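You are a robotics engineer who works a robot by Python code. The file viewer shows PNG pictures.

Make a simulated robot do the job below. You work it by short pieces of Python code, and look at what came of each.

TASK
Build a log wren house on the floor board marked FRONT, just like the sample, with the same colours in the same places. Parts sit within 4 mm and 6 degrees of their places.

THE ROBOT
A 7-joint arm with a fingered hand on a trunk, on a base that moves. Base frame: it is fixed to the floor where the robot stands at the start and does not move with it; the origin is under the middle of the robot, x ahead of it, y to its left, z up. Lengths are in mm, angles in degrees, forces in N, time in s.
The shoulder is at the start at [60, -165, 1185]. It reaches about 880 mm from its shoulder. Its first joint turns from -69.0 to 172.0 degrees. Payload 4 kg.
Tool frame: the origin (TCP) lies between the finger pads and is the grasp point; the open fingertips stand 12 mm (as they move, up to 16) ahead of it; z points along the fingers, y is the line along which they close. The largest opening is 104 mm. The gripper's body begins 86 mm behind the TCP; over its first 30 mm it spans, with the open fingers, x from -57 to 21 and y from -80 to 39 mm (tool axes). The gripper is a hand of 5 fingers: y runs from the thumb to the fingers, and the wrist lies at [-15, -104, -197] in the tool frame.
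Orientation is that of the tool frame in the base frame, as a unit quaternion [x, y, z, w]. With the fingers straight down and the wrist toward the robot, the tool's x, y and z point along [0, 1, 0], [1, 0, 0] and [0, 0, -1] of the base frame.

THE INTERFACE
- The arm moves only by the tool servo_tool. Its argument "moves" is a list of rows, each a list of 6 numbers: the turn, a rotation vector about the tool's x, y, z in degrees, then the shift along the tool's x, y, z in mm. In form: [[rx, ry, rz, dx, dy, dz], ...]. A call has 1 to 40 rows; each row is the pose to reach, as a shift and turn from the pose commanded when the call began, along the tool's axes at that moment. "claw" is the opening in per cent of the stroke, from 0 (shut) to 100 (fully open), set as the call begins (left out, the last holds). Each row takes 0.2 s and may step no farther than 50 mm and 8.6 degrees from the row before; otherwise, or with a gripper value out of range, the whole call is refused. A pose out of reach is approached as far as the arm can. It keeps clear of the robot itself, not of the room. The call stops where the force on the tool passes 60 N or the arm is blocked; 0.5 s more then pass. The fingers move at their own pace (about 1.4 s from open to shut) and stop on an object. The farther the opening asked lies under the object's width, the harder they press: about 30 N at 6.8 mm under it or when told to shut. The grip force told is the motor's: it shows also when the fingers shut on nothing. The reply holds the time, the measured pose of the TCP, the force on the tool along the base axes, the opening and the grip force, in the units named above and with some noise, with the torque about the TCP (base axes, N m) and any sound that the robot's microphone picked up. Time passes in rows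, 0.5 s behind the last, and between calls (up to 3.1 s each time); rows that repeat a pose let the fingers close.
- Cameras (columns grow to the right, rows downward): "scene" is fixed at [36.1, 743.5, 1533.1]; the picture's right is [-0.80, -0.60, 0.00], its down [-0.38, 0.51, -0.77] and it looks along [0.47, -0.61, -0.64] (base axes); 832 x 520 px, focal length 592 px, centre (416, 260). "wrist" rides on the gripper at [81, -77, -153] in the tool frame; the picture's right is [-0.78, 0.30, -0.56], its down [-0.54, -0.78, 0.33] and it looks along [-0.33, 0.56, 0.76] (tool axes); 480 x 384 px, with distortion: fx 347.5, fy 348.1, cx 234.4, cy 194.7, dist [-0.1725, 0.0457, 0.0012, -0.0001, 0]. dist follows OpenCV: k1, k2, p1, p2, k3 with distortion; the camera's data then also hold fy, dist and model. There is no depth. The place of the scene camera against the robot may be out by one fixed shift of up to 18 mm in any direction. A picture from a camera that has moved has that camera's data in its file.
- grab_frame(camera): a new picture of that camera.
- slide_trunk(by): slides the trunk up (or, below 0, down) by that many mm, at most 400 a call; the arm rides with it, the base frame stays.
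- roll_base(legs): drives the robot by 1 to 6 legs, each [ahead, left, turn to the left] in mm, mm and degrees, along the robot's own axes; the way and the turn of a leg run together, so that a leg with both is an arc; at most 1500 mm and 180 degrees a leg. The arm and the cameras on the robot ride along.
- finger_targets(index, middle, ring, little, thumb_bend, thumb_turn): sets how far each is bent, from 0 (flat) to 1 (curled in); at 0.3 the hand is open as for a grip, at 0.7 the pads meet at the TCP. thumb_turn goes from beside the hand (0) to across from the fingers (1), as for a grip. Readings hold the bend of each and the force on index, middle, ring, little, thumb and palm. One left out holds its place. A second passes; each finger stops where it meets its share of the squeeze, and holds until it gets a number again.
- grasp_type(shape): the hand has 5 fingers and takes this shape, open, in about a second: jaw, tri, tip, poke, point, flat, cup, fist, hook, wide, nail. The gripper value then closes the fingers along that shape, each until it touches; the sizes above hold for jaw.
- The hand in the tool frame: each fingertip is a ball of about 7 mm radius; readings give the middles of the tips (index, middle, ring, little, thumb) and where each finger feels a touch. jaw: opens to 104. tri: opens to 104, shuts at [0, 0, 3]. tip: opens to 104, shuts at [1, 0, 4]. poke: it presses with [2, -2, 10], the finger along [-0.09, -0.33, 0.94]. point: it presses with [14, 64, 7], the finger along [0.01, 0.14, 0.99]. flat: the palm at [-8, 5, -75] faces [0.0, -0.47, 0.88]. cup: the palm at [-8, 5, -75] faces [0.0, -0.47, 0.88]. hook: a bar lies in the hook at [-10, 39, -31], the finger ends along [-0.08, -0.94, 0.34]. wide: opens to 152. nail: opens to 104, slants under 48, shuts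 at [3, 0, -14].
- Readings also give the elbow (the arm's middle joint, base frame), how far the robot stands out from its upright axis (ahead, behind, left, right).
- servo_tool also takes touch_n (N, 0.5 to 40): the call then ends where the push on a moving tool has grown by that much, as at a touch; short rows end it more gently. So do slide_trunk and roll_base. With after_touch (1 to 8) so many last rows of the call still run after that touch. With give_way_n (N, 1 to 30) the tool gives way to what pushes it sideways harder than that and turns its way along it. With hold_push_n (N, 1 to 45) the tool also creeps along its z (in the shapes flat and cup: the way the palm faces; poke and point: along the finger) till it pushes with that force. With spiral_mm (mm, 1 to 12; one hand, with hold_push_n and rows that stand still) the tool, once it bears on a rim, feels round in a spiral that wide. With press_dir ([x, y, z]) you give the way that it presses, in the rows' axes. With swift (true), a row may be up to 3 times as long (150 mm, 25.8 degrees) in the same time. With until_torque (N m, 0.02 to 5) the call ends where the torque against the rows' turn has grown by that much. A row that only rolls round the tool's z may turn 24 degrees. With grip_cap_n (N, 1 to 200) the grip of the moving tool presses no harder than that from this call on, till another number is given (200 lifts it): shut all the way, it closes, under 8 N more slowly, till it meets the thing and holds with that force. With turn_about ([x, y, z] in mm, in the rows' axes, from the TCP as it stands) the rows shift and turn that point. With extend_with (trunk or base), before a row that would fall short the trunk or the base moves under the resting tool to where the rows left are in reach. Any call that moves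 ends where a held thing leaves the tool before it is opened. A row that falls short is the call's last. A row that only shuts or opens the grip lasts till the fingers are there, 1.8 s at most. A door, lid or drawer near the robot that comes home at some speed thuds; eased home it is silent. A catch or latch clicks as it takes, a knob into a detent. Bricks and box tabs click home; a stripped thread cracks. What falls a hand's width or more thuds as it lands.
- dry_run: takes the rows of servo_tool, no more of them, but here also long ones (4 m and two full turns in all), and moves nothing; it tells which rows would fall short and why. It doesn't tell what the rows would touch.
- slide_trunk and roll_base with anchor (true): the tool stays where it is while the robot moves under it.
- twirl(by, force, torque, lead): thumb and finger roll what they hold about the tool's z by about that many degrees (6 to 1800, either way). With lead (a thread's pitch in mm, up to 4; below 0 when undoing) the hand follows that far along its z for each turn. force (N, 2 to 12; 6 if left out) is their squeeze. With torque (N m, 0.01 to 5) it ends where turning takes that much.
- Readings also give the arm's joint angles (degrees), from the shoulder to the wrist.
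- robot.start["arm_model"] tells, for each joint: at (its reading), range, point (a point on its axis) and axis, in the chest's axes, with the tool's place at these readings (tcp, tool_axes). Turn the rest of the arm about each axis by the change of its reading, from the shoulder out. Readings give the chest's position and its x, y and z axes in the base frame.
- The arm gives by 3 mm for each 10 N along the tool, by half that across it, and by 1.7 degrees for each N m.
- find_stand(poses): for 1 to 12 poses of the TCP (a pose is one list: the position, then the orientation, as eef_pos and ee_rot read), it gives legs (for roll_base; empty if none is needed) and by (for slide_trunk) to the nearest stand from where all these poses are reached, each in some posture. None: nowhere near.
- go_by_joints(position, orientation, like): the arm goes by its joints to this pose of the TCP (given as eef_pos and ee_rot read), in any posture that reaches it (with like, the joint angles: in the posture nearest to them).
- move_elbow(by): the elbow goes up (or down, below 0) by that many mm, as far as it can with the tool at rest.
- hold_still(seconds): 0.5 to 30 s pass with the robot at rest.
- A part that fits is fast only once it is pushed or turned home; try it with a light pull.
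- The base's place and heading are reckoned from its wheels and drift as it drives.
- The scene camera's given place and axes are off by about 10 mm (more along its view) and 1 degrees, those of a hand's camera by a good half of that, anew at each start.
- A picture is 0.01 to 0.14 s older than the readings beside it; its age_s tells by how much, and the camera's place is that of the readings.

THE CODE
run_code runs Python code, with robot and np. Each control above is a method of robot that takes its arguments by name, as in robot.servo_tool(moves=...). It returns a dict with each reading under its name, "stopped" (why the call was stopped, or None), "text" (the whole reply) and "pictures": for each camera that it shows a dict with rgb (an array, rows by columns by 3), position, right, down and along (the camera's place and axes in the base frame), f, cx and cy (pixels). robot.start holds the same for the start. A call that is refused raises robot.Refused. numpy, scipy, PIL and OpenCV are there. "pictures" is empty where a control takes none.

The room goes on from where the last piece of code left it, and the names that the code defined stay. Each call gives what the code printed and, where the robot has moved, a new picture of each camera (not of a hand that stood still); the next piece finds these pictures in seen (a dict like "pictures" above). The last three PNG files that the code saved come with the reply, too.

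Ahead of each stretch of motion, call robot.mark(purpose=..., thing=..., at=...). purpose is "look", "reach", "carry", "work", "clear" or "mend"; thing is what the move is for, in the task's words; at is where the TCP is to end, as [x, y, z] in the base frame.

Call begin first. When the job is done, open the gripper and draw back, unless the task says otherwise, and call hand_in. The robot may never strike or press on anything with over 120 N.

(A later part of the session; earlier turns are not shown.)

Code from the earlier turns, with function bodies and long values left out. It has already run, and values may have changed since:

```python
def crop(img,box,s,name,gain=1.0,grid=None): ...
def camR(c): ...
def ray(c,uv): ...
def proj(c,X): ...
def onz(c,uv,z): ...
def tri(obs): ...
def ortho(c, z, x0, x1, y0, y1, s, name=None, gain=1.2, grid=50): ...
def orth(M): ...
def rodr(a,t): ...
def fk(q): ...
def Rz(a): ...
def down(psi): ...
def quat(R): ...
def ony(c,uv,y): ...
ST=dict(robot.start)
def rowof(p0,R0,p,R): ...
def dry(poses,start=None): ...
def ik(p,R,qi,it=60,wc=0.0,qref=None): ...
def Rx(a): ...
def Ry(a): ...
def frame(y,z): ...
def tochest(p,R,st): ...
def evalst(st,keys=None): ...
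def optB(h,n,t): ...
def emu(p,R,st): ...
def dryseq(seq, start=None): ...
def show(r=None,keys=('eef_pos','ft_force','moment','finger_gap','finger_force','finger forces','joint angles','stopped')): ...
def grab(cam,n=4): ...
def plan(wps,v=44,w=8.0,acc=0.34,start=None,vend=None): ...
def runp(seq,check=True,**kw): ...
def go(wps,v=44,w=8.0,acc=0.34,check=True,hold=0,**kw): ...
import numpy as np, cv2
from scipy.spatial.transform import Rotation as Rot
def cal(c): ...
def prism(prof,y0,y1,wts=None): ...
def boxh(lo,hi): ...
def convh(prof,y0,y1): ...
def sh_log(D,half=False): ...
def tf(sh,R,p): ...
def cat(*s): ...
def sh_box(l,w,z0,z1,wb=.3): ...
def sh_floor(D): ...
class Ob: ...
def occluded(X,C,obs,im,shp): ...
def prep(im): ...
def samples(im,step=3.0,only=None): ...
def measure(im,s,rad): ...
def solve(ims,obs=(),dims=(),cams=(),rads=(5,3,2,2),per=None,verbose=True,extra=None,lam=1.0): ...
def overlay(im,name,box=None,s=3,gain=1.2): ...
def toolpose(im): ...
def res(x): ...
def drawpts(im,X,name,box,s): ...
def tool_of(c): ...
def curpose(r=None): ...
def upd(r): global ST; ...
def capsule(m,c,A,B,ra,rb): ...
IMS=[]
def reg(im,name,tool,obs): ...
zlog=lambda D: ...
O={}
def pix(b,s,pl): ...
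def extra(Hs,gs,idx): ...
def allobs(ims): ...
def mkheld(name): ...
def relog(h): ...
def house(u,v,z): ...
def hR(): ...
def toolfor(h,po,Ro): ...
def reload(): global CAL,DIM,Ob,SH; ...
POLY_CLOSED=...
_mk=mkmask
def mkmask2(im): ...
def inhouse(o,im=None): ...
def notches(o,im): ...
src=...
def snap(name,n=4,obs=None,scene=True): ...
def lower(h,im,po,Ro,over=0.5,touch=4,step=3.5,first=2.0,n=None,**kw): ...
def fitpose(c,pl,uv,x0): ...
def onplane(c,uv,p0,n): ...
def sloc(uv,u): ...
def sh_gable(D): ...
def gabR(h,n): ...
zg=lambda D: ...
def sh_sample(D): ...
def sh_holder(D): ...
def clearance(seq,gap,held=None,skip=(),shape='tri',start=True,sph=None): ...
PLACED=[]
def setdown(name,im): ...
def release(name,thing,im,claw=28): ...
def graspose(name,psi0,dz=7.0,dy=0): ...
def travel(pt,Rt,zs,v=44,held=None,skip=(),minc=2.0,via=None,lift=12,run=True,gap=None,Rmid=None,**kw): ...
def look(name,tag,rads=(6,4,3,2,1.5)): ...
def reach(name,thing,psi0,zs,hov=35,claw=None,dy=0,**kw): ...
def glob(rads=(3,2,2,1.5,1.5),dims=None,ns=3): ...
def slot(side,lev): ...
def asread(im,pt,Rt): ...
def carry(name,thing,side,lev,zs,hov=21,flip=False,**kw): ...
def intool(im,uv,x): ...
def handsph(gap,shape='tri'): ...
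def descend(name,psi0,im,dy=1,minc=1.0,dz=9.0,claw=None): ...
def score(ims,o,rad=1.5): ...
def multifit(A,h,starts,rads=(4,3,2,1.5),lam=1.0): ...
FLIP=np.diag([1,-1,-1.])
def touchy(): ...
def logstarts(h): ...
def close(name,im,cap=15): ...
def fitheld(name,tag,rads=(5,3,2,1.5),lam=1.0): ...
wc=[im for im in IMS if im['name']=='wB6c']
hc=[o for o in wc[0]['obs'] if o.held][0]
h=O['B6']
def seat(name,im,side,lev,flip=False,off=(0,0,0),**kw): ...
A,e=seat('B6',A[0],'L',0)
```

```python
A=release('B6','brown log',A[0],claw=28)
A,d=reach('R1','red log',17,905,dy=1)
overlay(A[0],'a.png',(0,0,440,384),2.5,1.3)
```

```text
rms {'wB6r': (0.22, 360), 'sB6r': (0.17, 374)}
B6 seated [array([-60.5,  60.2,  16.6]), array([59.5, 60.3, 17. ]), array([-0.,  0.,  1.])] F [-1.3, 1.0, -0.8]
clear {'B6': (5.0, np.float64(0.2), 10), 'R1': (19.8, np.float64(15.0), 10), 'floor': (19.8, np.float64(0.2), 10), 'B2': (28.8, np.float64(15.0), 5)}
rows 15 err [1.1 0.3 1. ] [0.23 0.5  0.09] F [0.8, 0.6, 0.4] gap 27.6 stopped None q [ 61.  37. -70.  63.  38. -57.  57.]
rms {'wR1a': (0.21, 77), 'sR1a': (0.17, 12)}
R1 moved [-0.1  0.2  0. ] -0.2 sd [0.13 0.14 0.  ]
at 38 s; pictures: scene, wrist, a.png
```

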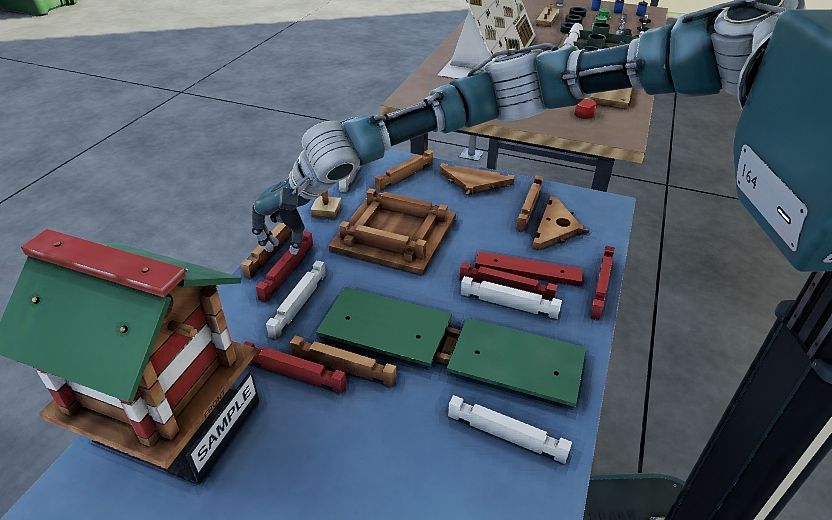

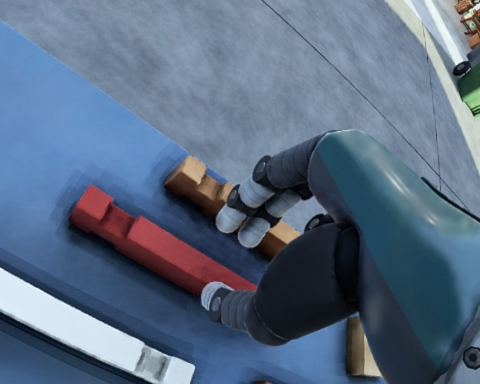

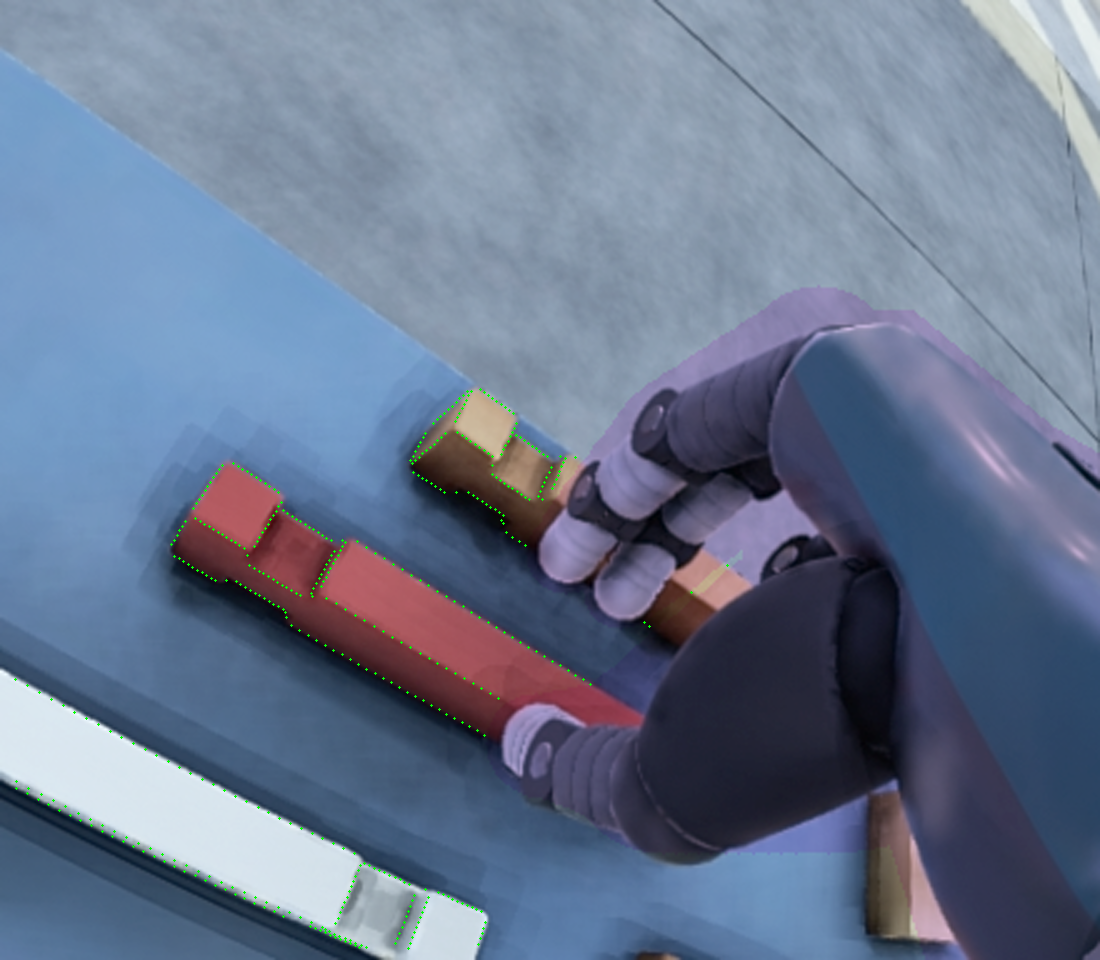

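```python
A=descend('R1',17,A[0]); h=close('R1',A[0])
A=carry('R1','red log','B',0,930)
overlay(A[0],'a.png',(0,60,400,384),3.5,1.3)
```

```text
clear {'R1': (5.4, np.float64(2.8), 10), 'B2': (11.5, np.float64(4.0), 2), 'table': (12.8, np.float64(4.0), 0), 'W2': (18.1, np.float64(4.0), 13)}
F [0.0, 0.0, 0.4] [0.0, 0.1, 0.0, 0.0, 0.1, 0.0] None 27.6
rms {'wR1g': (0.26, 62), 'sR1g': (0.17, 8)}
R1 moved [ 0.4 -0.4  0. ] 0.1 sd [0.17 0.13 0.  ]
in tool [-1.1 -0.3  7.8]
grip 8.5 [7.8, 7.6, 0.0, 0.1, 15.1, 0.0] [[10.0, 6.1, 3.7], [-8.3, 6.2, 4.8], None, None, [-0.1, -10.9, 3.1]] F [0.0, 0.3, -0.7]
in hand [-1.1  -0.93  9.43  1.02 -0.07 -0.99] score 75 z before 7.8
clear {'B3': (6.1, np.float64(9.0), 61), 'B6': (6.2, np.float64(9.0), 73), 'table': (16.2, np.float64(0.2), 5), 'B2': (17.8, np.float64(0.2), 2)}
rows 9 err [-1.8  0.5  0.3] [-0.05  0.28 -0.08] F [-0.2, 0.5, -1.1] gap 8.1 stopped None q [ 49.  68. -66.  92.  40. -53.  63.]
rms {'wR1p': (0.21, 277), 'sR1p': (0.17, 384)}
in hand [-1.3   0.24  9.9   1.28 -0.55 -0.47] score 87 touch y -1.7 sd [0.15 0.28 0.59 0.01 0.01 0.  ] dp [ 0.04 -0.81  1.14]
notches [array([60.2 , 60.76, 52.2 ]), array([ 58.95, -59.23,  53.16]), array([0.01, 0.01, 1.  ])]
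at 43 s; pictures: scene, wrist, a.png
```

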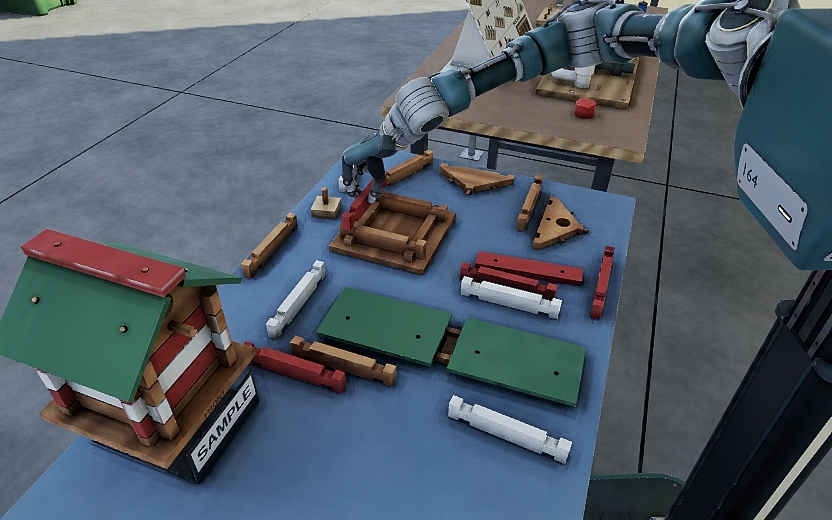

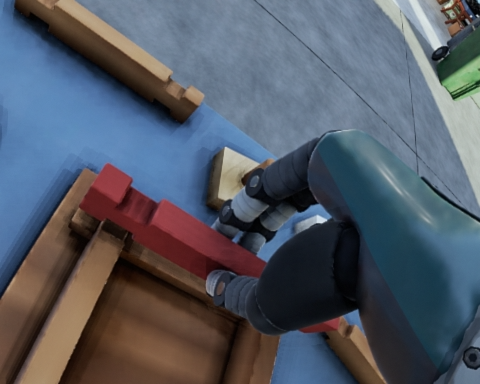

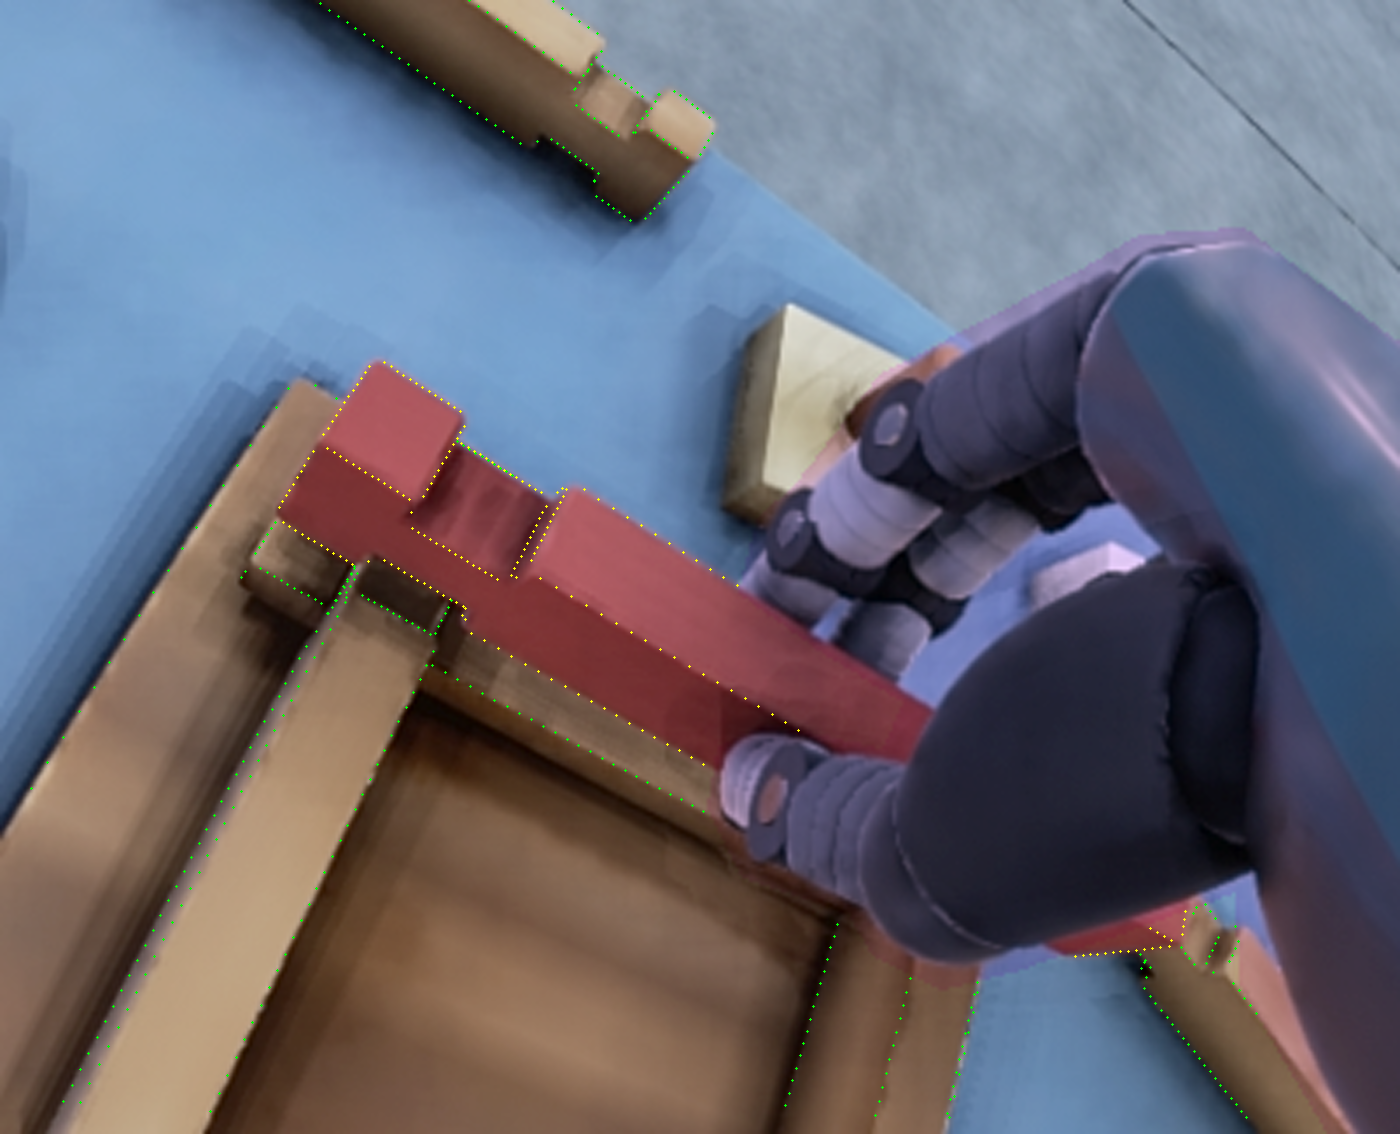

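```python
GZ={}; TY={}
def heldprior(h,z,ty):
    def ex(Hs,gs,idx):
        if h in idx:
            i=idx[h][2]; Hs[i,i]+=1/.3**2; gs[i]+=(z-h.p[2])/.3**2
            i=idx[h][1]; Hs[i,i]+=1/.8**2; gs[i]+=(ty-h.p[1])/.8**2
    return ex
def close(name,im,cap=15):
    o=O[name]; te,Re=tooleff(im); po,Ro=o.pose()
    if (Re.T@Ro)[0,0]<0: Ro=Ro@Rz(180)
    upd(robot.servo_tool(moves=[[0]*6],claw=0,grip_cap_n=cap))
    print('grip',ST['finger_gap'],ST['finger forces'],ST.get('touch'),'F',ST['ft_force'])
    h=Ob(name+'h',o.kind,Re.T@(po-te),Re.T@Ro,held=True); O[name]=h; GZ[name]=h.p[2]; TY[name]=[touchy()]
    assert 6<ST['finger_gap']<17 and min(ST['finger forces'][0],ST['finger forces'][1])>2
    A=snap(name+'c',scene=False); s=multifit(A,h,logstarts(h),lam=2); solve(A,[h],rads=(1.5,1.5),extra=heldprior(h,GZ[name],touchy()),verbose=False)
    print('in hand',relog(h),'score',round(s),'z before',round(GZ[name],1))
    return h
def fitheld(name,tag,lam=1.0,A=None):
    h=O[name]
    if A is None:
        h=Ob(name+tag,h.kind,h.p,h.R,held=True); O[name]=h; A=snap(name+tag); TY[name].append(touchy())
    h.fit=False; solve(A,[],rads=(4,3,2),per=(0.8,0.002),verbose=False); h.fit=True
    s=multifit(A,h,[(h.p.copy(),h.R.copy())]+logstarts(h)); free=h.p.copy()
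    solve(A,[h],rads=(1.5,1.5,1.5),per=(0.8,0.002),lam=lam,extra=heldprior(h,GZ[name],np.mean(TY[name][-2:])) if tag=='p' else None)
    print('in hand',relog(h),'free',free,'score',round(s),'touch y',np.round(TY[name],1),'dp',A[0]['dp'][:3]); 
    print('notches',[x.round(2) for x in notches(h,A[0])])
    return A
GZ['R1']=7.8; TY['R1']=[-2.4,-1.7]
A=fitheld('R1','p',A=A)
A,e=seat('R1',A[0],'B',0)
overlay(A[0],'a.png',(0,60,400,384),3,1.3)
```

```text
rms {'wR1p': (0.25, 257), 'sR1p': (0.17, 384)}
in hand [-1.07 -0.64  7.94  1.4  -0.08 -0.88] free [-1.31  0.26  9.93] score 87 touch y [-2.4 -1.7] dp [ 0.04 -0.81  1.15]
notches [array([58.88, 61.  , 54.65]), array([ 58.47, -59.  ,  54.6 ]), array([ 0.01, -0.  ,  1.  ])]
drop 22.4 left [ 1.7  -0.77  5.77] rot [-0.28 -0.12  0.26] F [0.6, -0.4, -0.3] M [-0.01, -0.01, 0.01] stopped in row 8: the force on the tool changed by as much as was asked; the commanded pose now lies on the row's line, as far along as the tool got
rms {'wR1d': (0.25, 239), 'sR1d': (0.17, 377)}
in hand [-0.34 -1.44  9.63  1.32  2.62 -0.72] free [-0.41 -1.37  9.74] score 81 touch y [-2.4 -1.7 -2.1] dp [-0.75 -0.21  0.27]
notches [array([59.32, 60.  , 38.84]), array([ 59.67, -59.89,  33.76]), array([-0.  , -0.04,  1.  ])]
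above seat 7.0 2.0
at 45 s; pictures: scene, wrist, a.png
```

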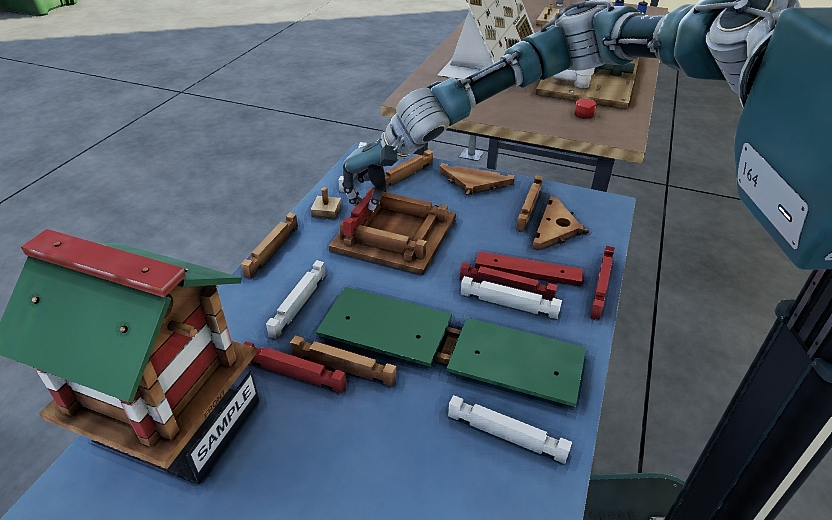

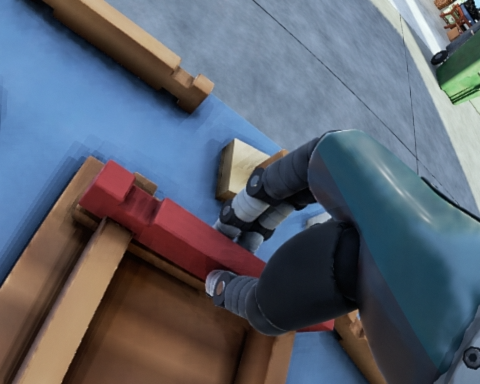

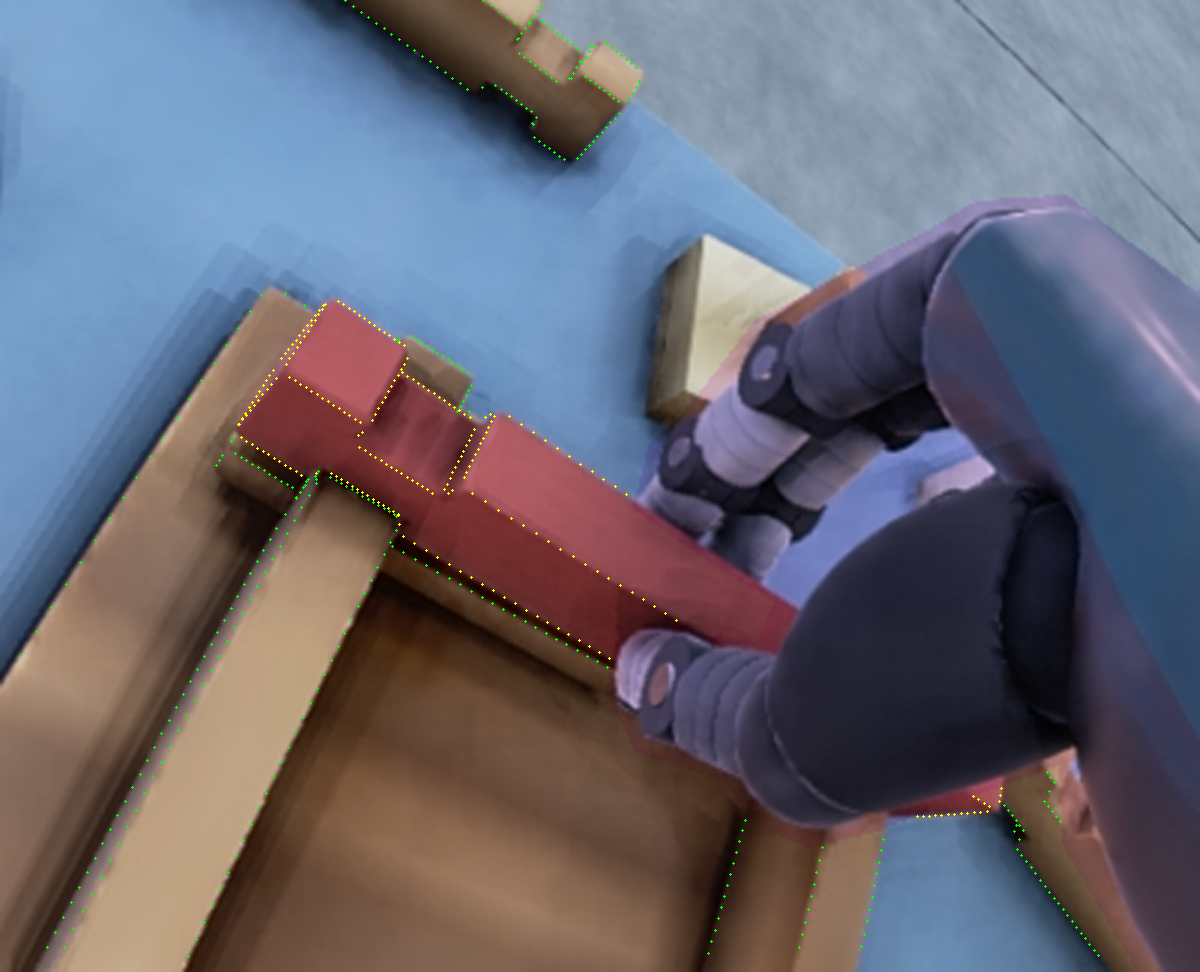

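```python
w=grab('wrist',10); crop(w['rgb'],(70,150,190,270),11,'a.png',1.7)
crop(A[1]['rgb'],(335,175,405,245),16,'b.png',1.5)
print(ST['text'])
for k in('B3','B6'): print(k,notches(O[k],None))
solve([im for im in IMS if im['name'] in('wR1p','wR1d','wB6r','sB6r','sR1p','wR1a','sR1a')],[O['B6'],O['B3']],rads=(2,1.5,1.5))
for k in('B3','B6'): print(k,notches(O[k],None),O[k].sd)
```

```text
clock: 44.9
eef_pos: [697.9, 50.3, 879.0]
ee_rot: [0.602, 0.799, 0.011, 0.01]
ft_force: [0.6, -0.4, -0.3]
moment: [-0.01, -0.01, 0.01]
finger_gap: 8.2
finger_force: 14.5
shape: tri
bend: [0.67, 0.67, 1.0, 1.0, 0.65, 1.0]
finger forces: [8.5, 7.0, 0.0, 0.1, 15.4, 0.0]
fingertips: [[9.2, 9.8, 4.3], [-7.9, 10.1, 4.2], [-24.9, -5.1, -65.4], [-37.2, -5.9, -70.0], [0.0, -14.4, 3.4]]
touch: [[8.9, 5.5, 4.1], [-8.3, 5.9, 3.7], -, -, [-0.2, -9.9, 3.1]]
joint angles: [48.1, 67.5, -68.4, 91.1, 37.7, -50.4, 64.5]
elbow: [434.9, -253.6, 1175.2]
joints allow a turn about the tool's z of: [140.0, -30.0]
trunk travel left (down, up): [-762.0, 148.0]
robot x, y, heading: [0.4, 2.6, 39.4]
stands out: [617.0, 240.0, 240.0, 545.0]
chest position: [4.7, -2.7, 1265.8]
chest axes: [[0.7719, 0.6357, -0.0021], [-0.6357, 0.7719, 0.0039], [0.0041, -0.0016, 1.0]]
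stopped in row 8: the force on the tool changed by as much as was asked; the commanded pose now lies on the row's line, as far along as the tool got
B3 (array([-60.6 , -60.39,  16.72]), array([ 59.4 , -60.2 ,  17.07]), array([-0.,  0.,  1.]))
B6 (array([-60.45,  60.23,  16.64]), array([59.55, 60.28, 16.96]), array([-0.  ,  0.01,  1.  ]))
rms {'wB6r': (0.23, 68), 'sB6r': (0.19, 20), 'sR1a': (0.18, 35), 'wR1p': (0.27, 55), 'sR1p': (0.17, 30), 'wR1d': (0.27, 59)}
B3 (array([-60.7 , -60.76,  16.29]), array([ 59.3 , -60.77,  16.03]), array([ 0.  , -0.01,  1.  ])) [1.29 1.02 1.1  0.02 0.02 0.03]
B6 (array([-60.51,  60.12,  16.91]), array([59.49, 60.31, 16.81]), array([0.  , 0.01, 1.  ])) [0.1  0.09 0.16 0.01 0.   0.  ]
at 45 s; pictures: a.png, b.png
```

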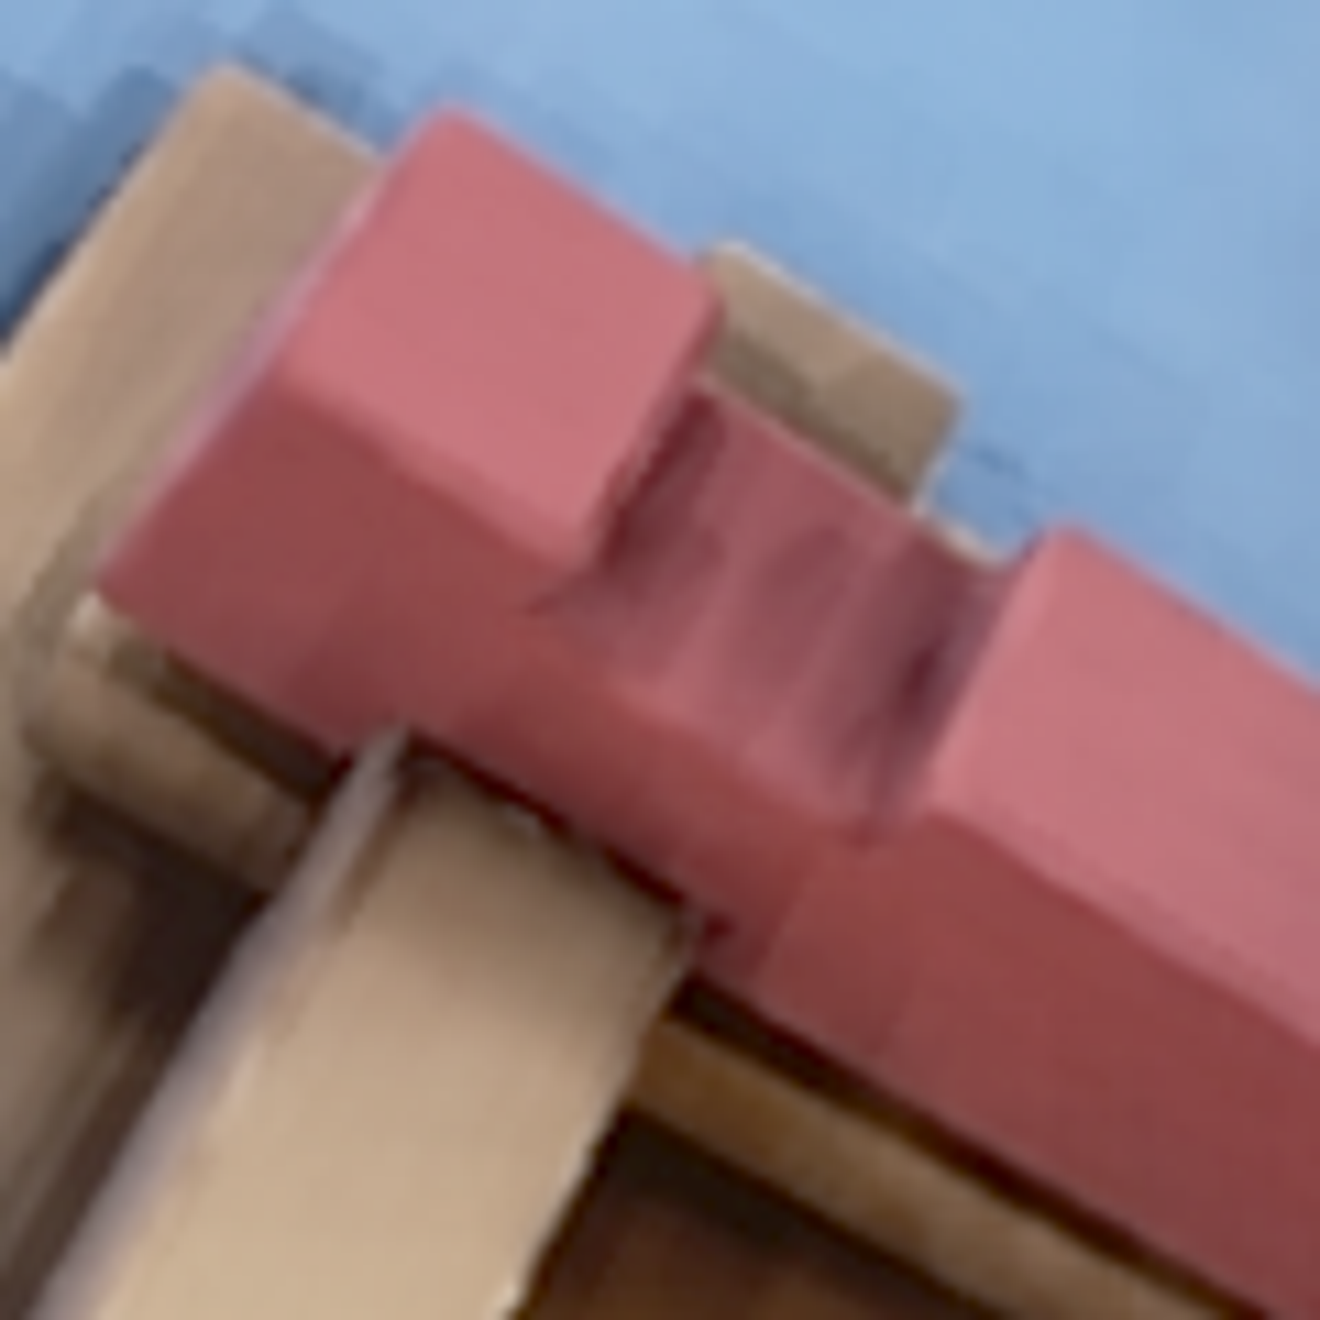

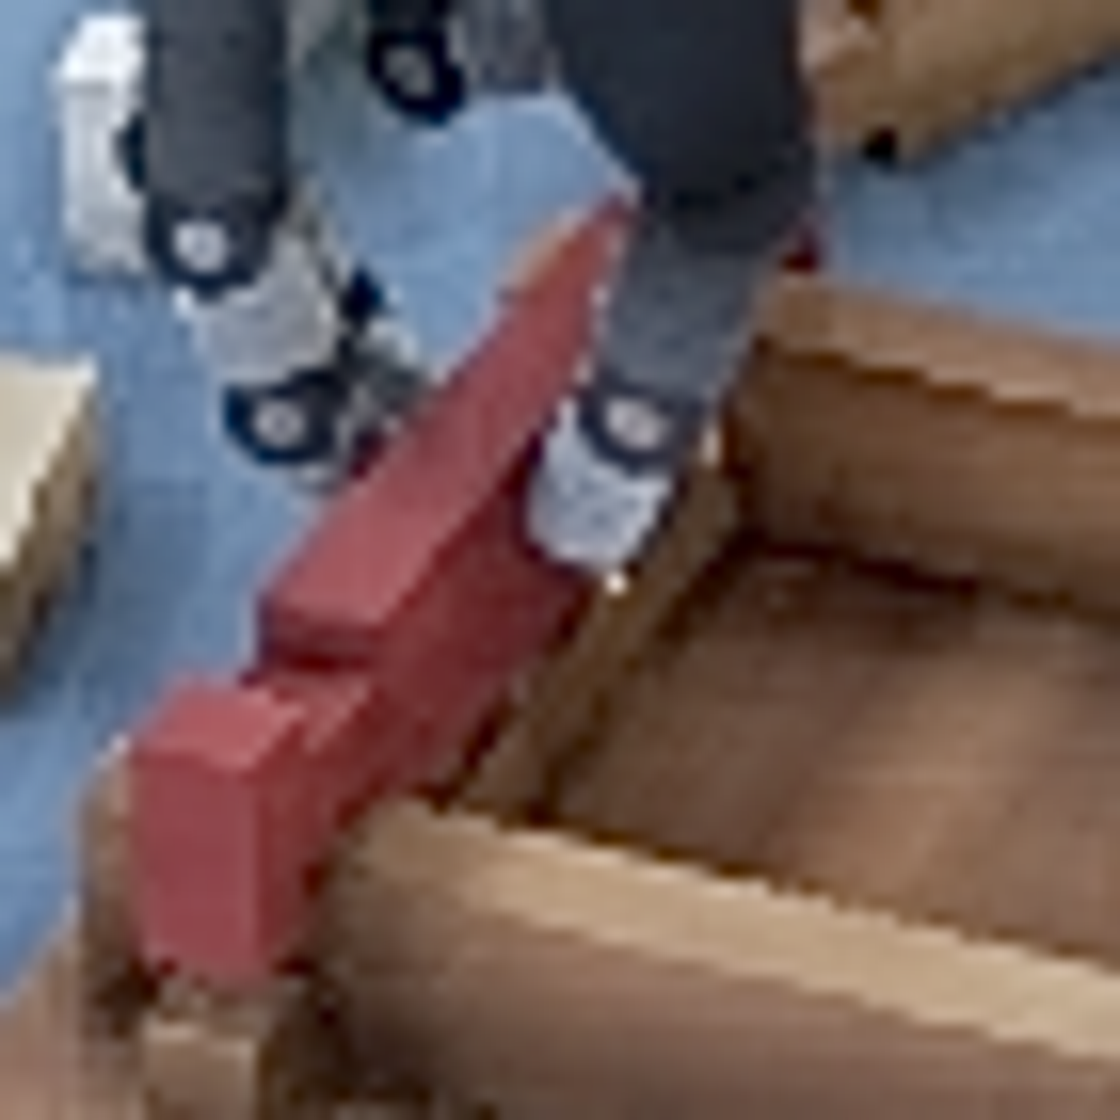

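```python
def nudge(name,im,side,lev,du,dv,dyaw=0,up=0.7,over=0.5,touch=4,flip=False):
    h=O[name]; po,Ro=slot(side,lev)
    if flip: Ro=Ro@Rz(180)
    pc,Rc=h.pose(im); sh=hR()@np.array([du,dv,0.]); yaw=np.degrees(np.arctan2(*(Ro.T@Rc)[[1,0],0]))
    pe=np.r_[(pc+sh)[:2],po[2]-over]; Re=Rz(yaw+dyaw)@Ro; R1=Rz(dyaw)@Rc; p1=pc+sh+[0,0,up]
    seq=[(p1,R1)]; m=max(2,int(np.ceil((p1[2]-pe[2])/2.5)))
    for t in np.arange(1,m+1)/m: seq.append((p1*(1-t)+pe*t,Rot.from_rotvec(min(1,1.3*t)*Rot.from_matrix(Re@R1.T).as_rotvec()).as_matrix()@R1))
    runp([asread(im,*toolfor(h,*s)) for s in seq],check=False,touch_n=touch); print(ST['ft_force'],ST['moment'],ST['stopped'])
    A=fitheld(name,'e'); a,b,_=notches(O[name],A[0]); zz=(po-O['floor'].pose()[0])[2]; print('above seat',round(a[2]-zz,1),round(b[2]-zz,1))
    return A,max(a[2],b[2])-zz
robot.mark(purpose='mend',thing='red log',at=(curpose()[0]-[0,0,5]).tolist())
A,e=nudge('R1',A[0],'B',0,-0.5,0.8,dyaw=0.2)
crop(A[0]['rgb'],(70,150,190,270),8,'a.png',1.7)
```

```text
[0.6, 0.2, 0.4] [0.0, 0.03, 0.02] stopped in row 4: the force on the tool changed by as much as was asked; the commanded pose now lies on the row's line, as far along as the tool got
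rms {'wR1e': (0.27, 241), 'sR1e': (0.19, 365)}
in hand [ 0.15 -0.32  9.08  1.57  1.78  0.55] free [ 0.14 -0.52  9.02] score 80 touch y [-2.4 -1.7 -2.1 -2.2] dp [-0.45 -1.24  0.13]
notches [array([61.26, 60.05, 31.35]), array([ 59.03, -59.92,  32.6 ]), array([0.  , 0.01, 1.  ])]
above seat -0.5 0.8
at 47 s; pictures: scene, wrist, a.png
```

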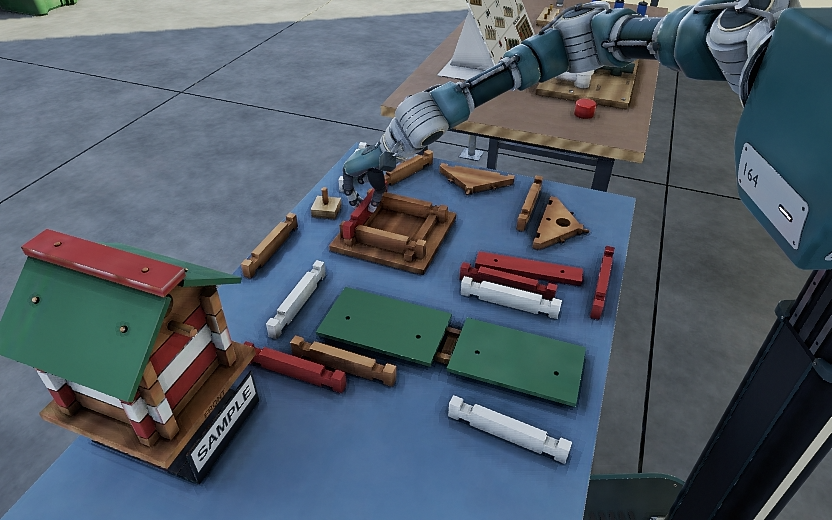

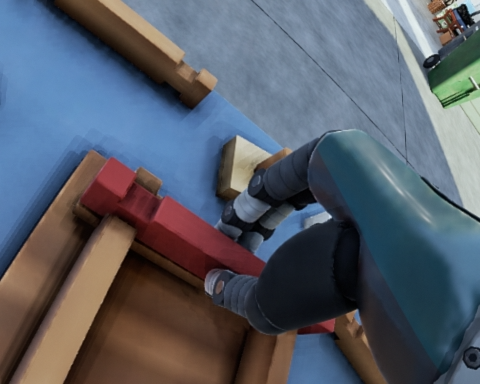

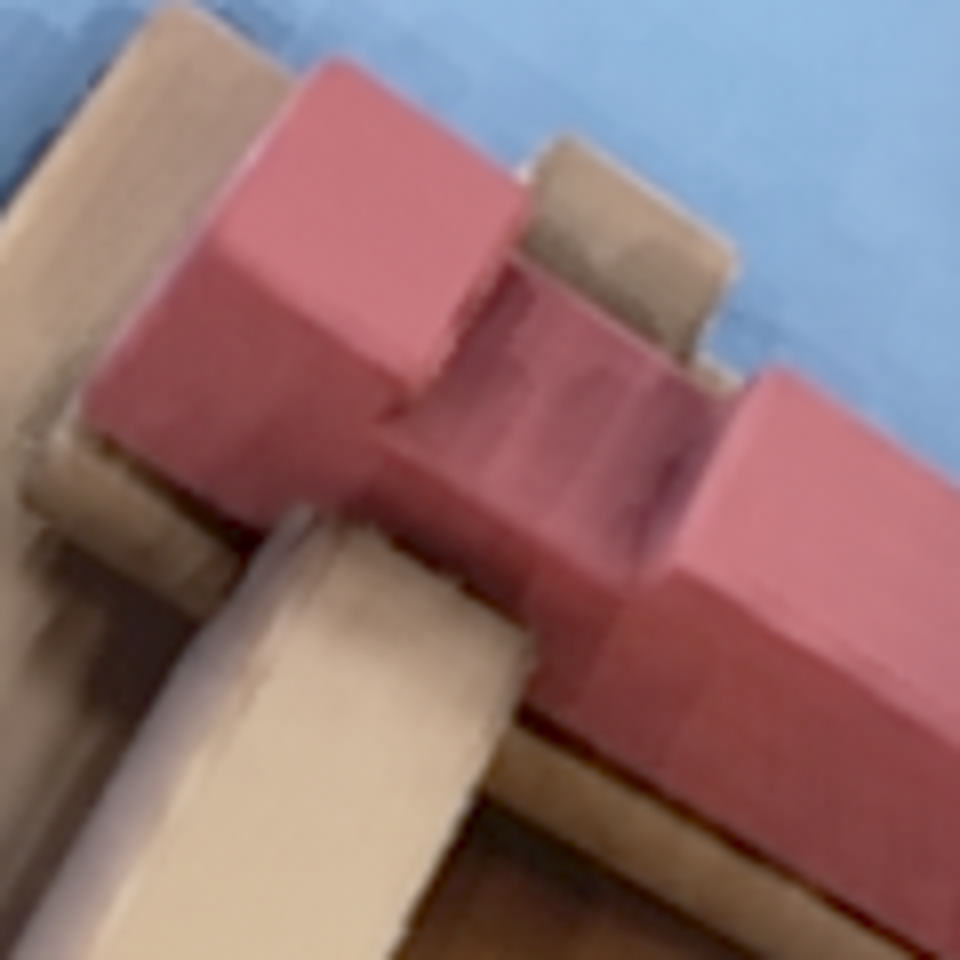

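```python
A=release('R1','red log',A[0],claw=28)
def drytr(seq,dz,start=None):
    # as if the trunk (with the arm on it) had been slid by dz
    return dryseq([(p-[0,0,dz],R) for p,R in seq])['text'].split('\n')[0][:260]
p,R=curpose()
for dz in (0,60,100,140):
    pg,Rg=graspose('R2',17,dz=9); po,Ro=slot('F',0)
    seq=[(p+[0,0,max(dz,50)],R),(house(-100,0,110),R),(pg+[0,0,45],Rg),(pg,Rg),(pg+[0,0,45],Rg),(house(-150,0,100),R),(po+[0,0,30],Rg)]
    print(dz,drytr(seq,dz))
pg,Rg=graspose('R2',197,dz=9)
print(drytr([(p+[0,0,50],R),(house(-100,0,110),down(107)),(pg+[0,0,45],Rg),(pg,Rg)],0))
for k,ps in(('R3',107),('B5',107),('W4',107),('R4',107),('W3',107),('B4',17),('B1',17),('W2',17)):
    pg,Rg=graspose(k,ps,dz=11,dy=1); print(k,clearance([(pg+[0,0,40],Rg),(pg,Rg)],23,start=False))
```

```text
rms {'wR1r': (0.31, 169), 'sR1r': (0.19, 363)}
R1 seated [array([61.6, 59.9, 32.3]), array([ 54.7, -59.9,  36.8]), array([-0.,  0.,  1.])] F [0.2, -0.1, -0.1]
0 would fall short: row 3, 4, 5, 6 (row 3: joint 4 at its end (1 is at the shoulder); short by 200.0 mm and 2.0 degrees; another posture of the arm reaches the last pose; with extend_with the robot looks for a place from which the rows are in reach)
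60 would fall short: row 3, 6 (row 3: joint 4 at its end (1 is at the shoulder); short by 76.0 mm and 0.0 degrees; another posture of the arm reaches the last pose; with extend_with the robot looks for a place from which the rows are in reach)
100 every row is in reach
140 every row is in reach
every row is in reach
R3 {'sample': (-8.0, np.float64(0.2), 18), 'B5': (1.0, np.float64(1.0), 12), 'R3': (3.1, np.float64(1.0), 10), 'table': (14.8, np.float64(1.0), 0)}
B5 {'R3': (-2.4, np.float64(1.0), 2), 'B5': (3.1, np.float64(1.0), 10), 'G1': (9.8, np.float64(1.0), 11), 'table': (14.8, np.float64(1.0), 0)}
W4 {'R4': (-1.7, np.float64(1.0), 12), 'W4': (3.1, np.float64(1.0), 10), 'table': (14.8, np.float64(1.0), 0), 'G2': (41.4, np.float64(1.0), 2)}
R4 {'W4': (-3.3, np.float64(1.0), 1), 'R4': (3.1, np.float64(1.0), 10), 'table': (14.8, np.float64(1.0), 0), 'cap': (18.7, np.float64(1.0), 10)}
W3 {'W3': (3.1, np.float64(1.0), 10), 'table': (14.8, np.float64(1.0), 0), 'G2': (39.2, np.float64(1.0), 13), 'G1': (120.6, np.float64(1.0), 17)}
B4 {'B4': (3.1, np.float64(1.0), 10), 'GF': (10.7, np.float64(1.0), 10), 'table': (14.8, np.float64(1.0), 0), 'GB': (44.8, np.float64(1.0), 17)}
B1 {'B1': (3.1, np.float64(1.0), 10), 'table': (14.8, np.float64(1.0), 0), 'GB': (52.8, np.float64(1.0), 15), 'W1': (69.8, np.float64(1.0), 3)}
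W2 {'W2': (3.1, np.float64(1.0), 10), 'table': (14.8, np.float64(1.0), 0), 'sample': (35.4, np.float64(0.5), 26), 'G1': (35.8, np.float64(1.0), 13)}
at 49 s; pictures: scene, wrist
```

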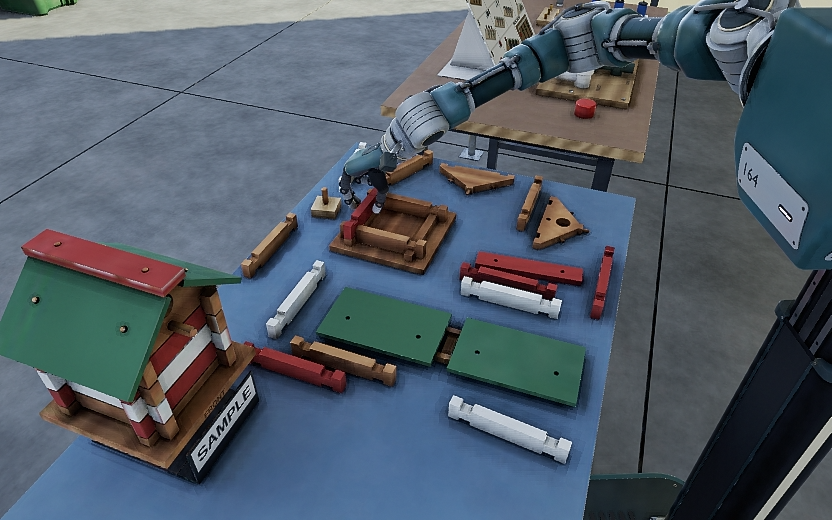

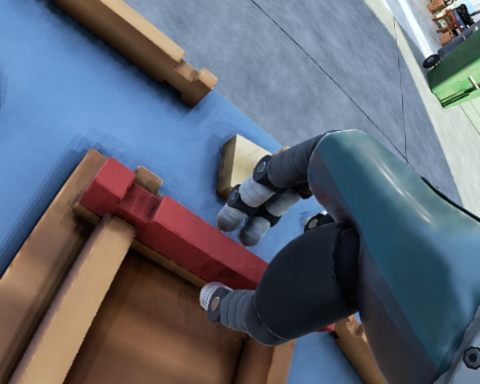

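```python
src=src.replace("""        for o in obs: prior(idx[o],0,np.array([5,5,5,.1,.1,.1])[o.free]/lam)
""","""        for o in obs:
            prior(idx[o],0,np.array([5,5,5,.1,.1,.1])[o.free]/lam)
            if getattr(o,'anchor',None):
                pa,Ra,sg=o.anchor; pf,Rf=O['floor'].pose()
                prior(idx[o],np.r_[o.p-(pf+Rf@pa),Rot.from_matrix(o.R@(Rf@Ra).T).as_rotvec()][o.free],np.array(sg)[o.free])
"""); reload()
def anchor(o,side,lev):
    po,Ro=slot(side,lev); pf,Rf=O['floor'].pose()
    if (Ro.T@o.R)[0,0]<0: Ro=Ro@Rz(180)
    o.anchor=(Rf.T@(po-pf),Rf.T@Ro,[.7,.7,1.5,.012,.012,.006]); o.slot=(side,lev)
for k,s in(('B3',('R',0)),('B6',('L',0)),('R1',('B',0))): anchor(O[k],*s)
O['R1'].p,O['R1'].R=slot('B',0)
def mkmask(im):
    st=im['st']
    if im['cam']=='wrist' and st['shape']=='tri' and st['finger_gap']<50:
        m=np.zeros((384,480),np.uint8); P_=POLY_CLOSED.copy(); g=max(0,st['finger_gap']-10)
        P_[13:17,1]+=int(g*.38); cv2.fillPoly(m,[P_],255)
        if g>4:
            c=cal(im); p,R=im['tool']; S_=handsph(st['finger_gap'])
            for a,b in((0,2),(2,3),(3,4),(5,7),(7,8),(10,13),(13,14)): capsule(m,c,p+R@S_[a,:3],p+R@S_[b,:3],S_[a,3]+1,S_[b,3]+1)
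        im['mask']=m
    else: _mk(im)
def release(name,thing,im,sl=None,claw=28):
    robot.mark(purpose='clear',thing=thing,at=curpose()[0].tolist())
    o=setdown(name,im); upd(robot.servo_tool(moves=[[0]*6],claw=claw))
    if sl: anchor(o,*sl)
    A=snap(name+'r'); solve(A,[o],rads=(3,2,1.5),per=(0.7,0.002)); print(name,'seated',[x.round(1) for x in notches(o,A[0])],'F',ST['ft_force'])
    return A
mkmask(A[0]); solve(A,[O['R1']],rads=(3,2,1.5),per=(0.7,0.002)); print(notches(O['R1'],None))
robot.mark(purpose='clear',thing='red log',at=(curpose()[0]+[0,0,100]).tolist())
upd(robot.slide_trunk(by=100))
A=snap('up1'); solve(A,[O[k] for k in('R1','B3','B6','floor')],rads=(4,3,2,1.5),per=(0.7,0.002))
for k in PLACED: print(k,notches(O[k],None))
print(O['floor'].pose()[0],O['floor'].yaw(),A[0]['dp'])
overlay(A[0],'a.png',(0,0,440,384),3,1.3)
pg,Rg=graspose('R2',17,dz=9,dy=1); p,R=curpose()
seq=plan([((p+pg)/2*[1,1,0]+[0,0,950],Rg),(pg+[0,0,60],Rg),(pg+[0,0,32],Rg)]); print(clearance(seq,28),dryseq(seq)['text'])
```

```text
rms {'wR1r': (0.25, 223), 'sR1r': (0.19, 366)}
(array([59.57, 60.34, 31.33]), array([ 59.47, -59.66,  30.68]), array([-0.  , -0.01,  1.  ]))
rms {'wup1': (0.16, 359), 'sup1': (0.17, 400)}
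B3 (array([-60.12, -60.17,  16.69]), array([ 59.88, -60.21,  16.64]), array([ 0., -0.,  1.]))
B6 (array([-59.87,  59.97,  16.65]), array([60.13, 59.94, 16.61]), array([0., 0., 1.]))
R1 (array([59.81, 60.28, 31.74]), array([ 59.48, -59.72,  31.7 ]), array([ 0., -0.,  1.]))
[640.15  32.79 832.08] 16.32295220588395 [ 0.29 -0.33 -0.13  0.    0.    0.  ]
{'R2': (19.1, np.float64(14.0), 10), 'cap': (35.8, np.float64(14.0), 0), 'table': (44.8, np.float64(14.0), 0), 'R4': (65.1, np.float64(11.8), 0)} every row is in reach
fingertips at the last pose, as now bent (base frame): [[278.0, -58.0, 871.0], [281.0, -74.0, 871.0], [259.0, -98.0, 930.0], [261.0, -110.0, 937.0], [237.0, -78.0, 872.0]]
at 51 s; pictures: scene, wrist, a.png
```

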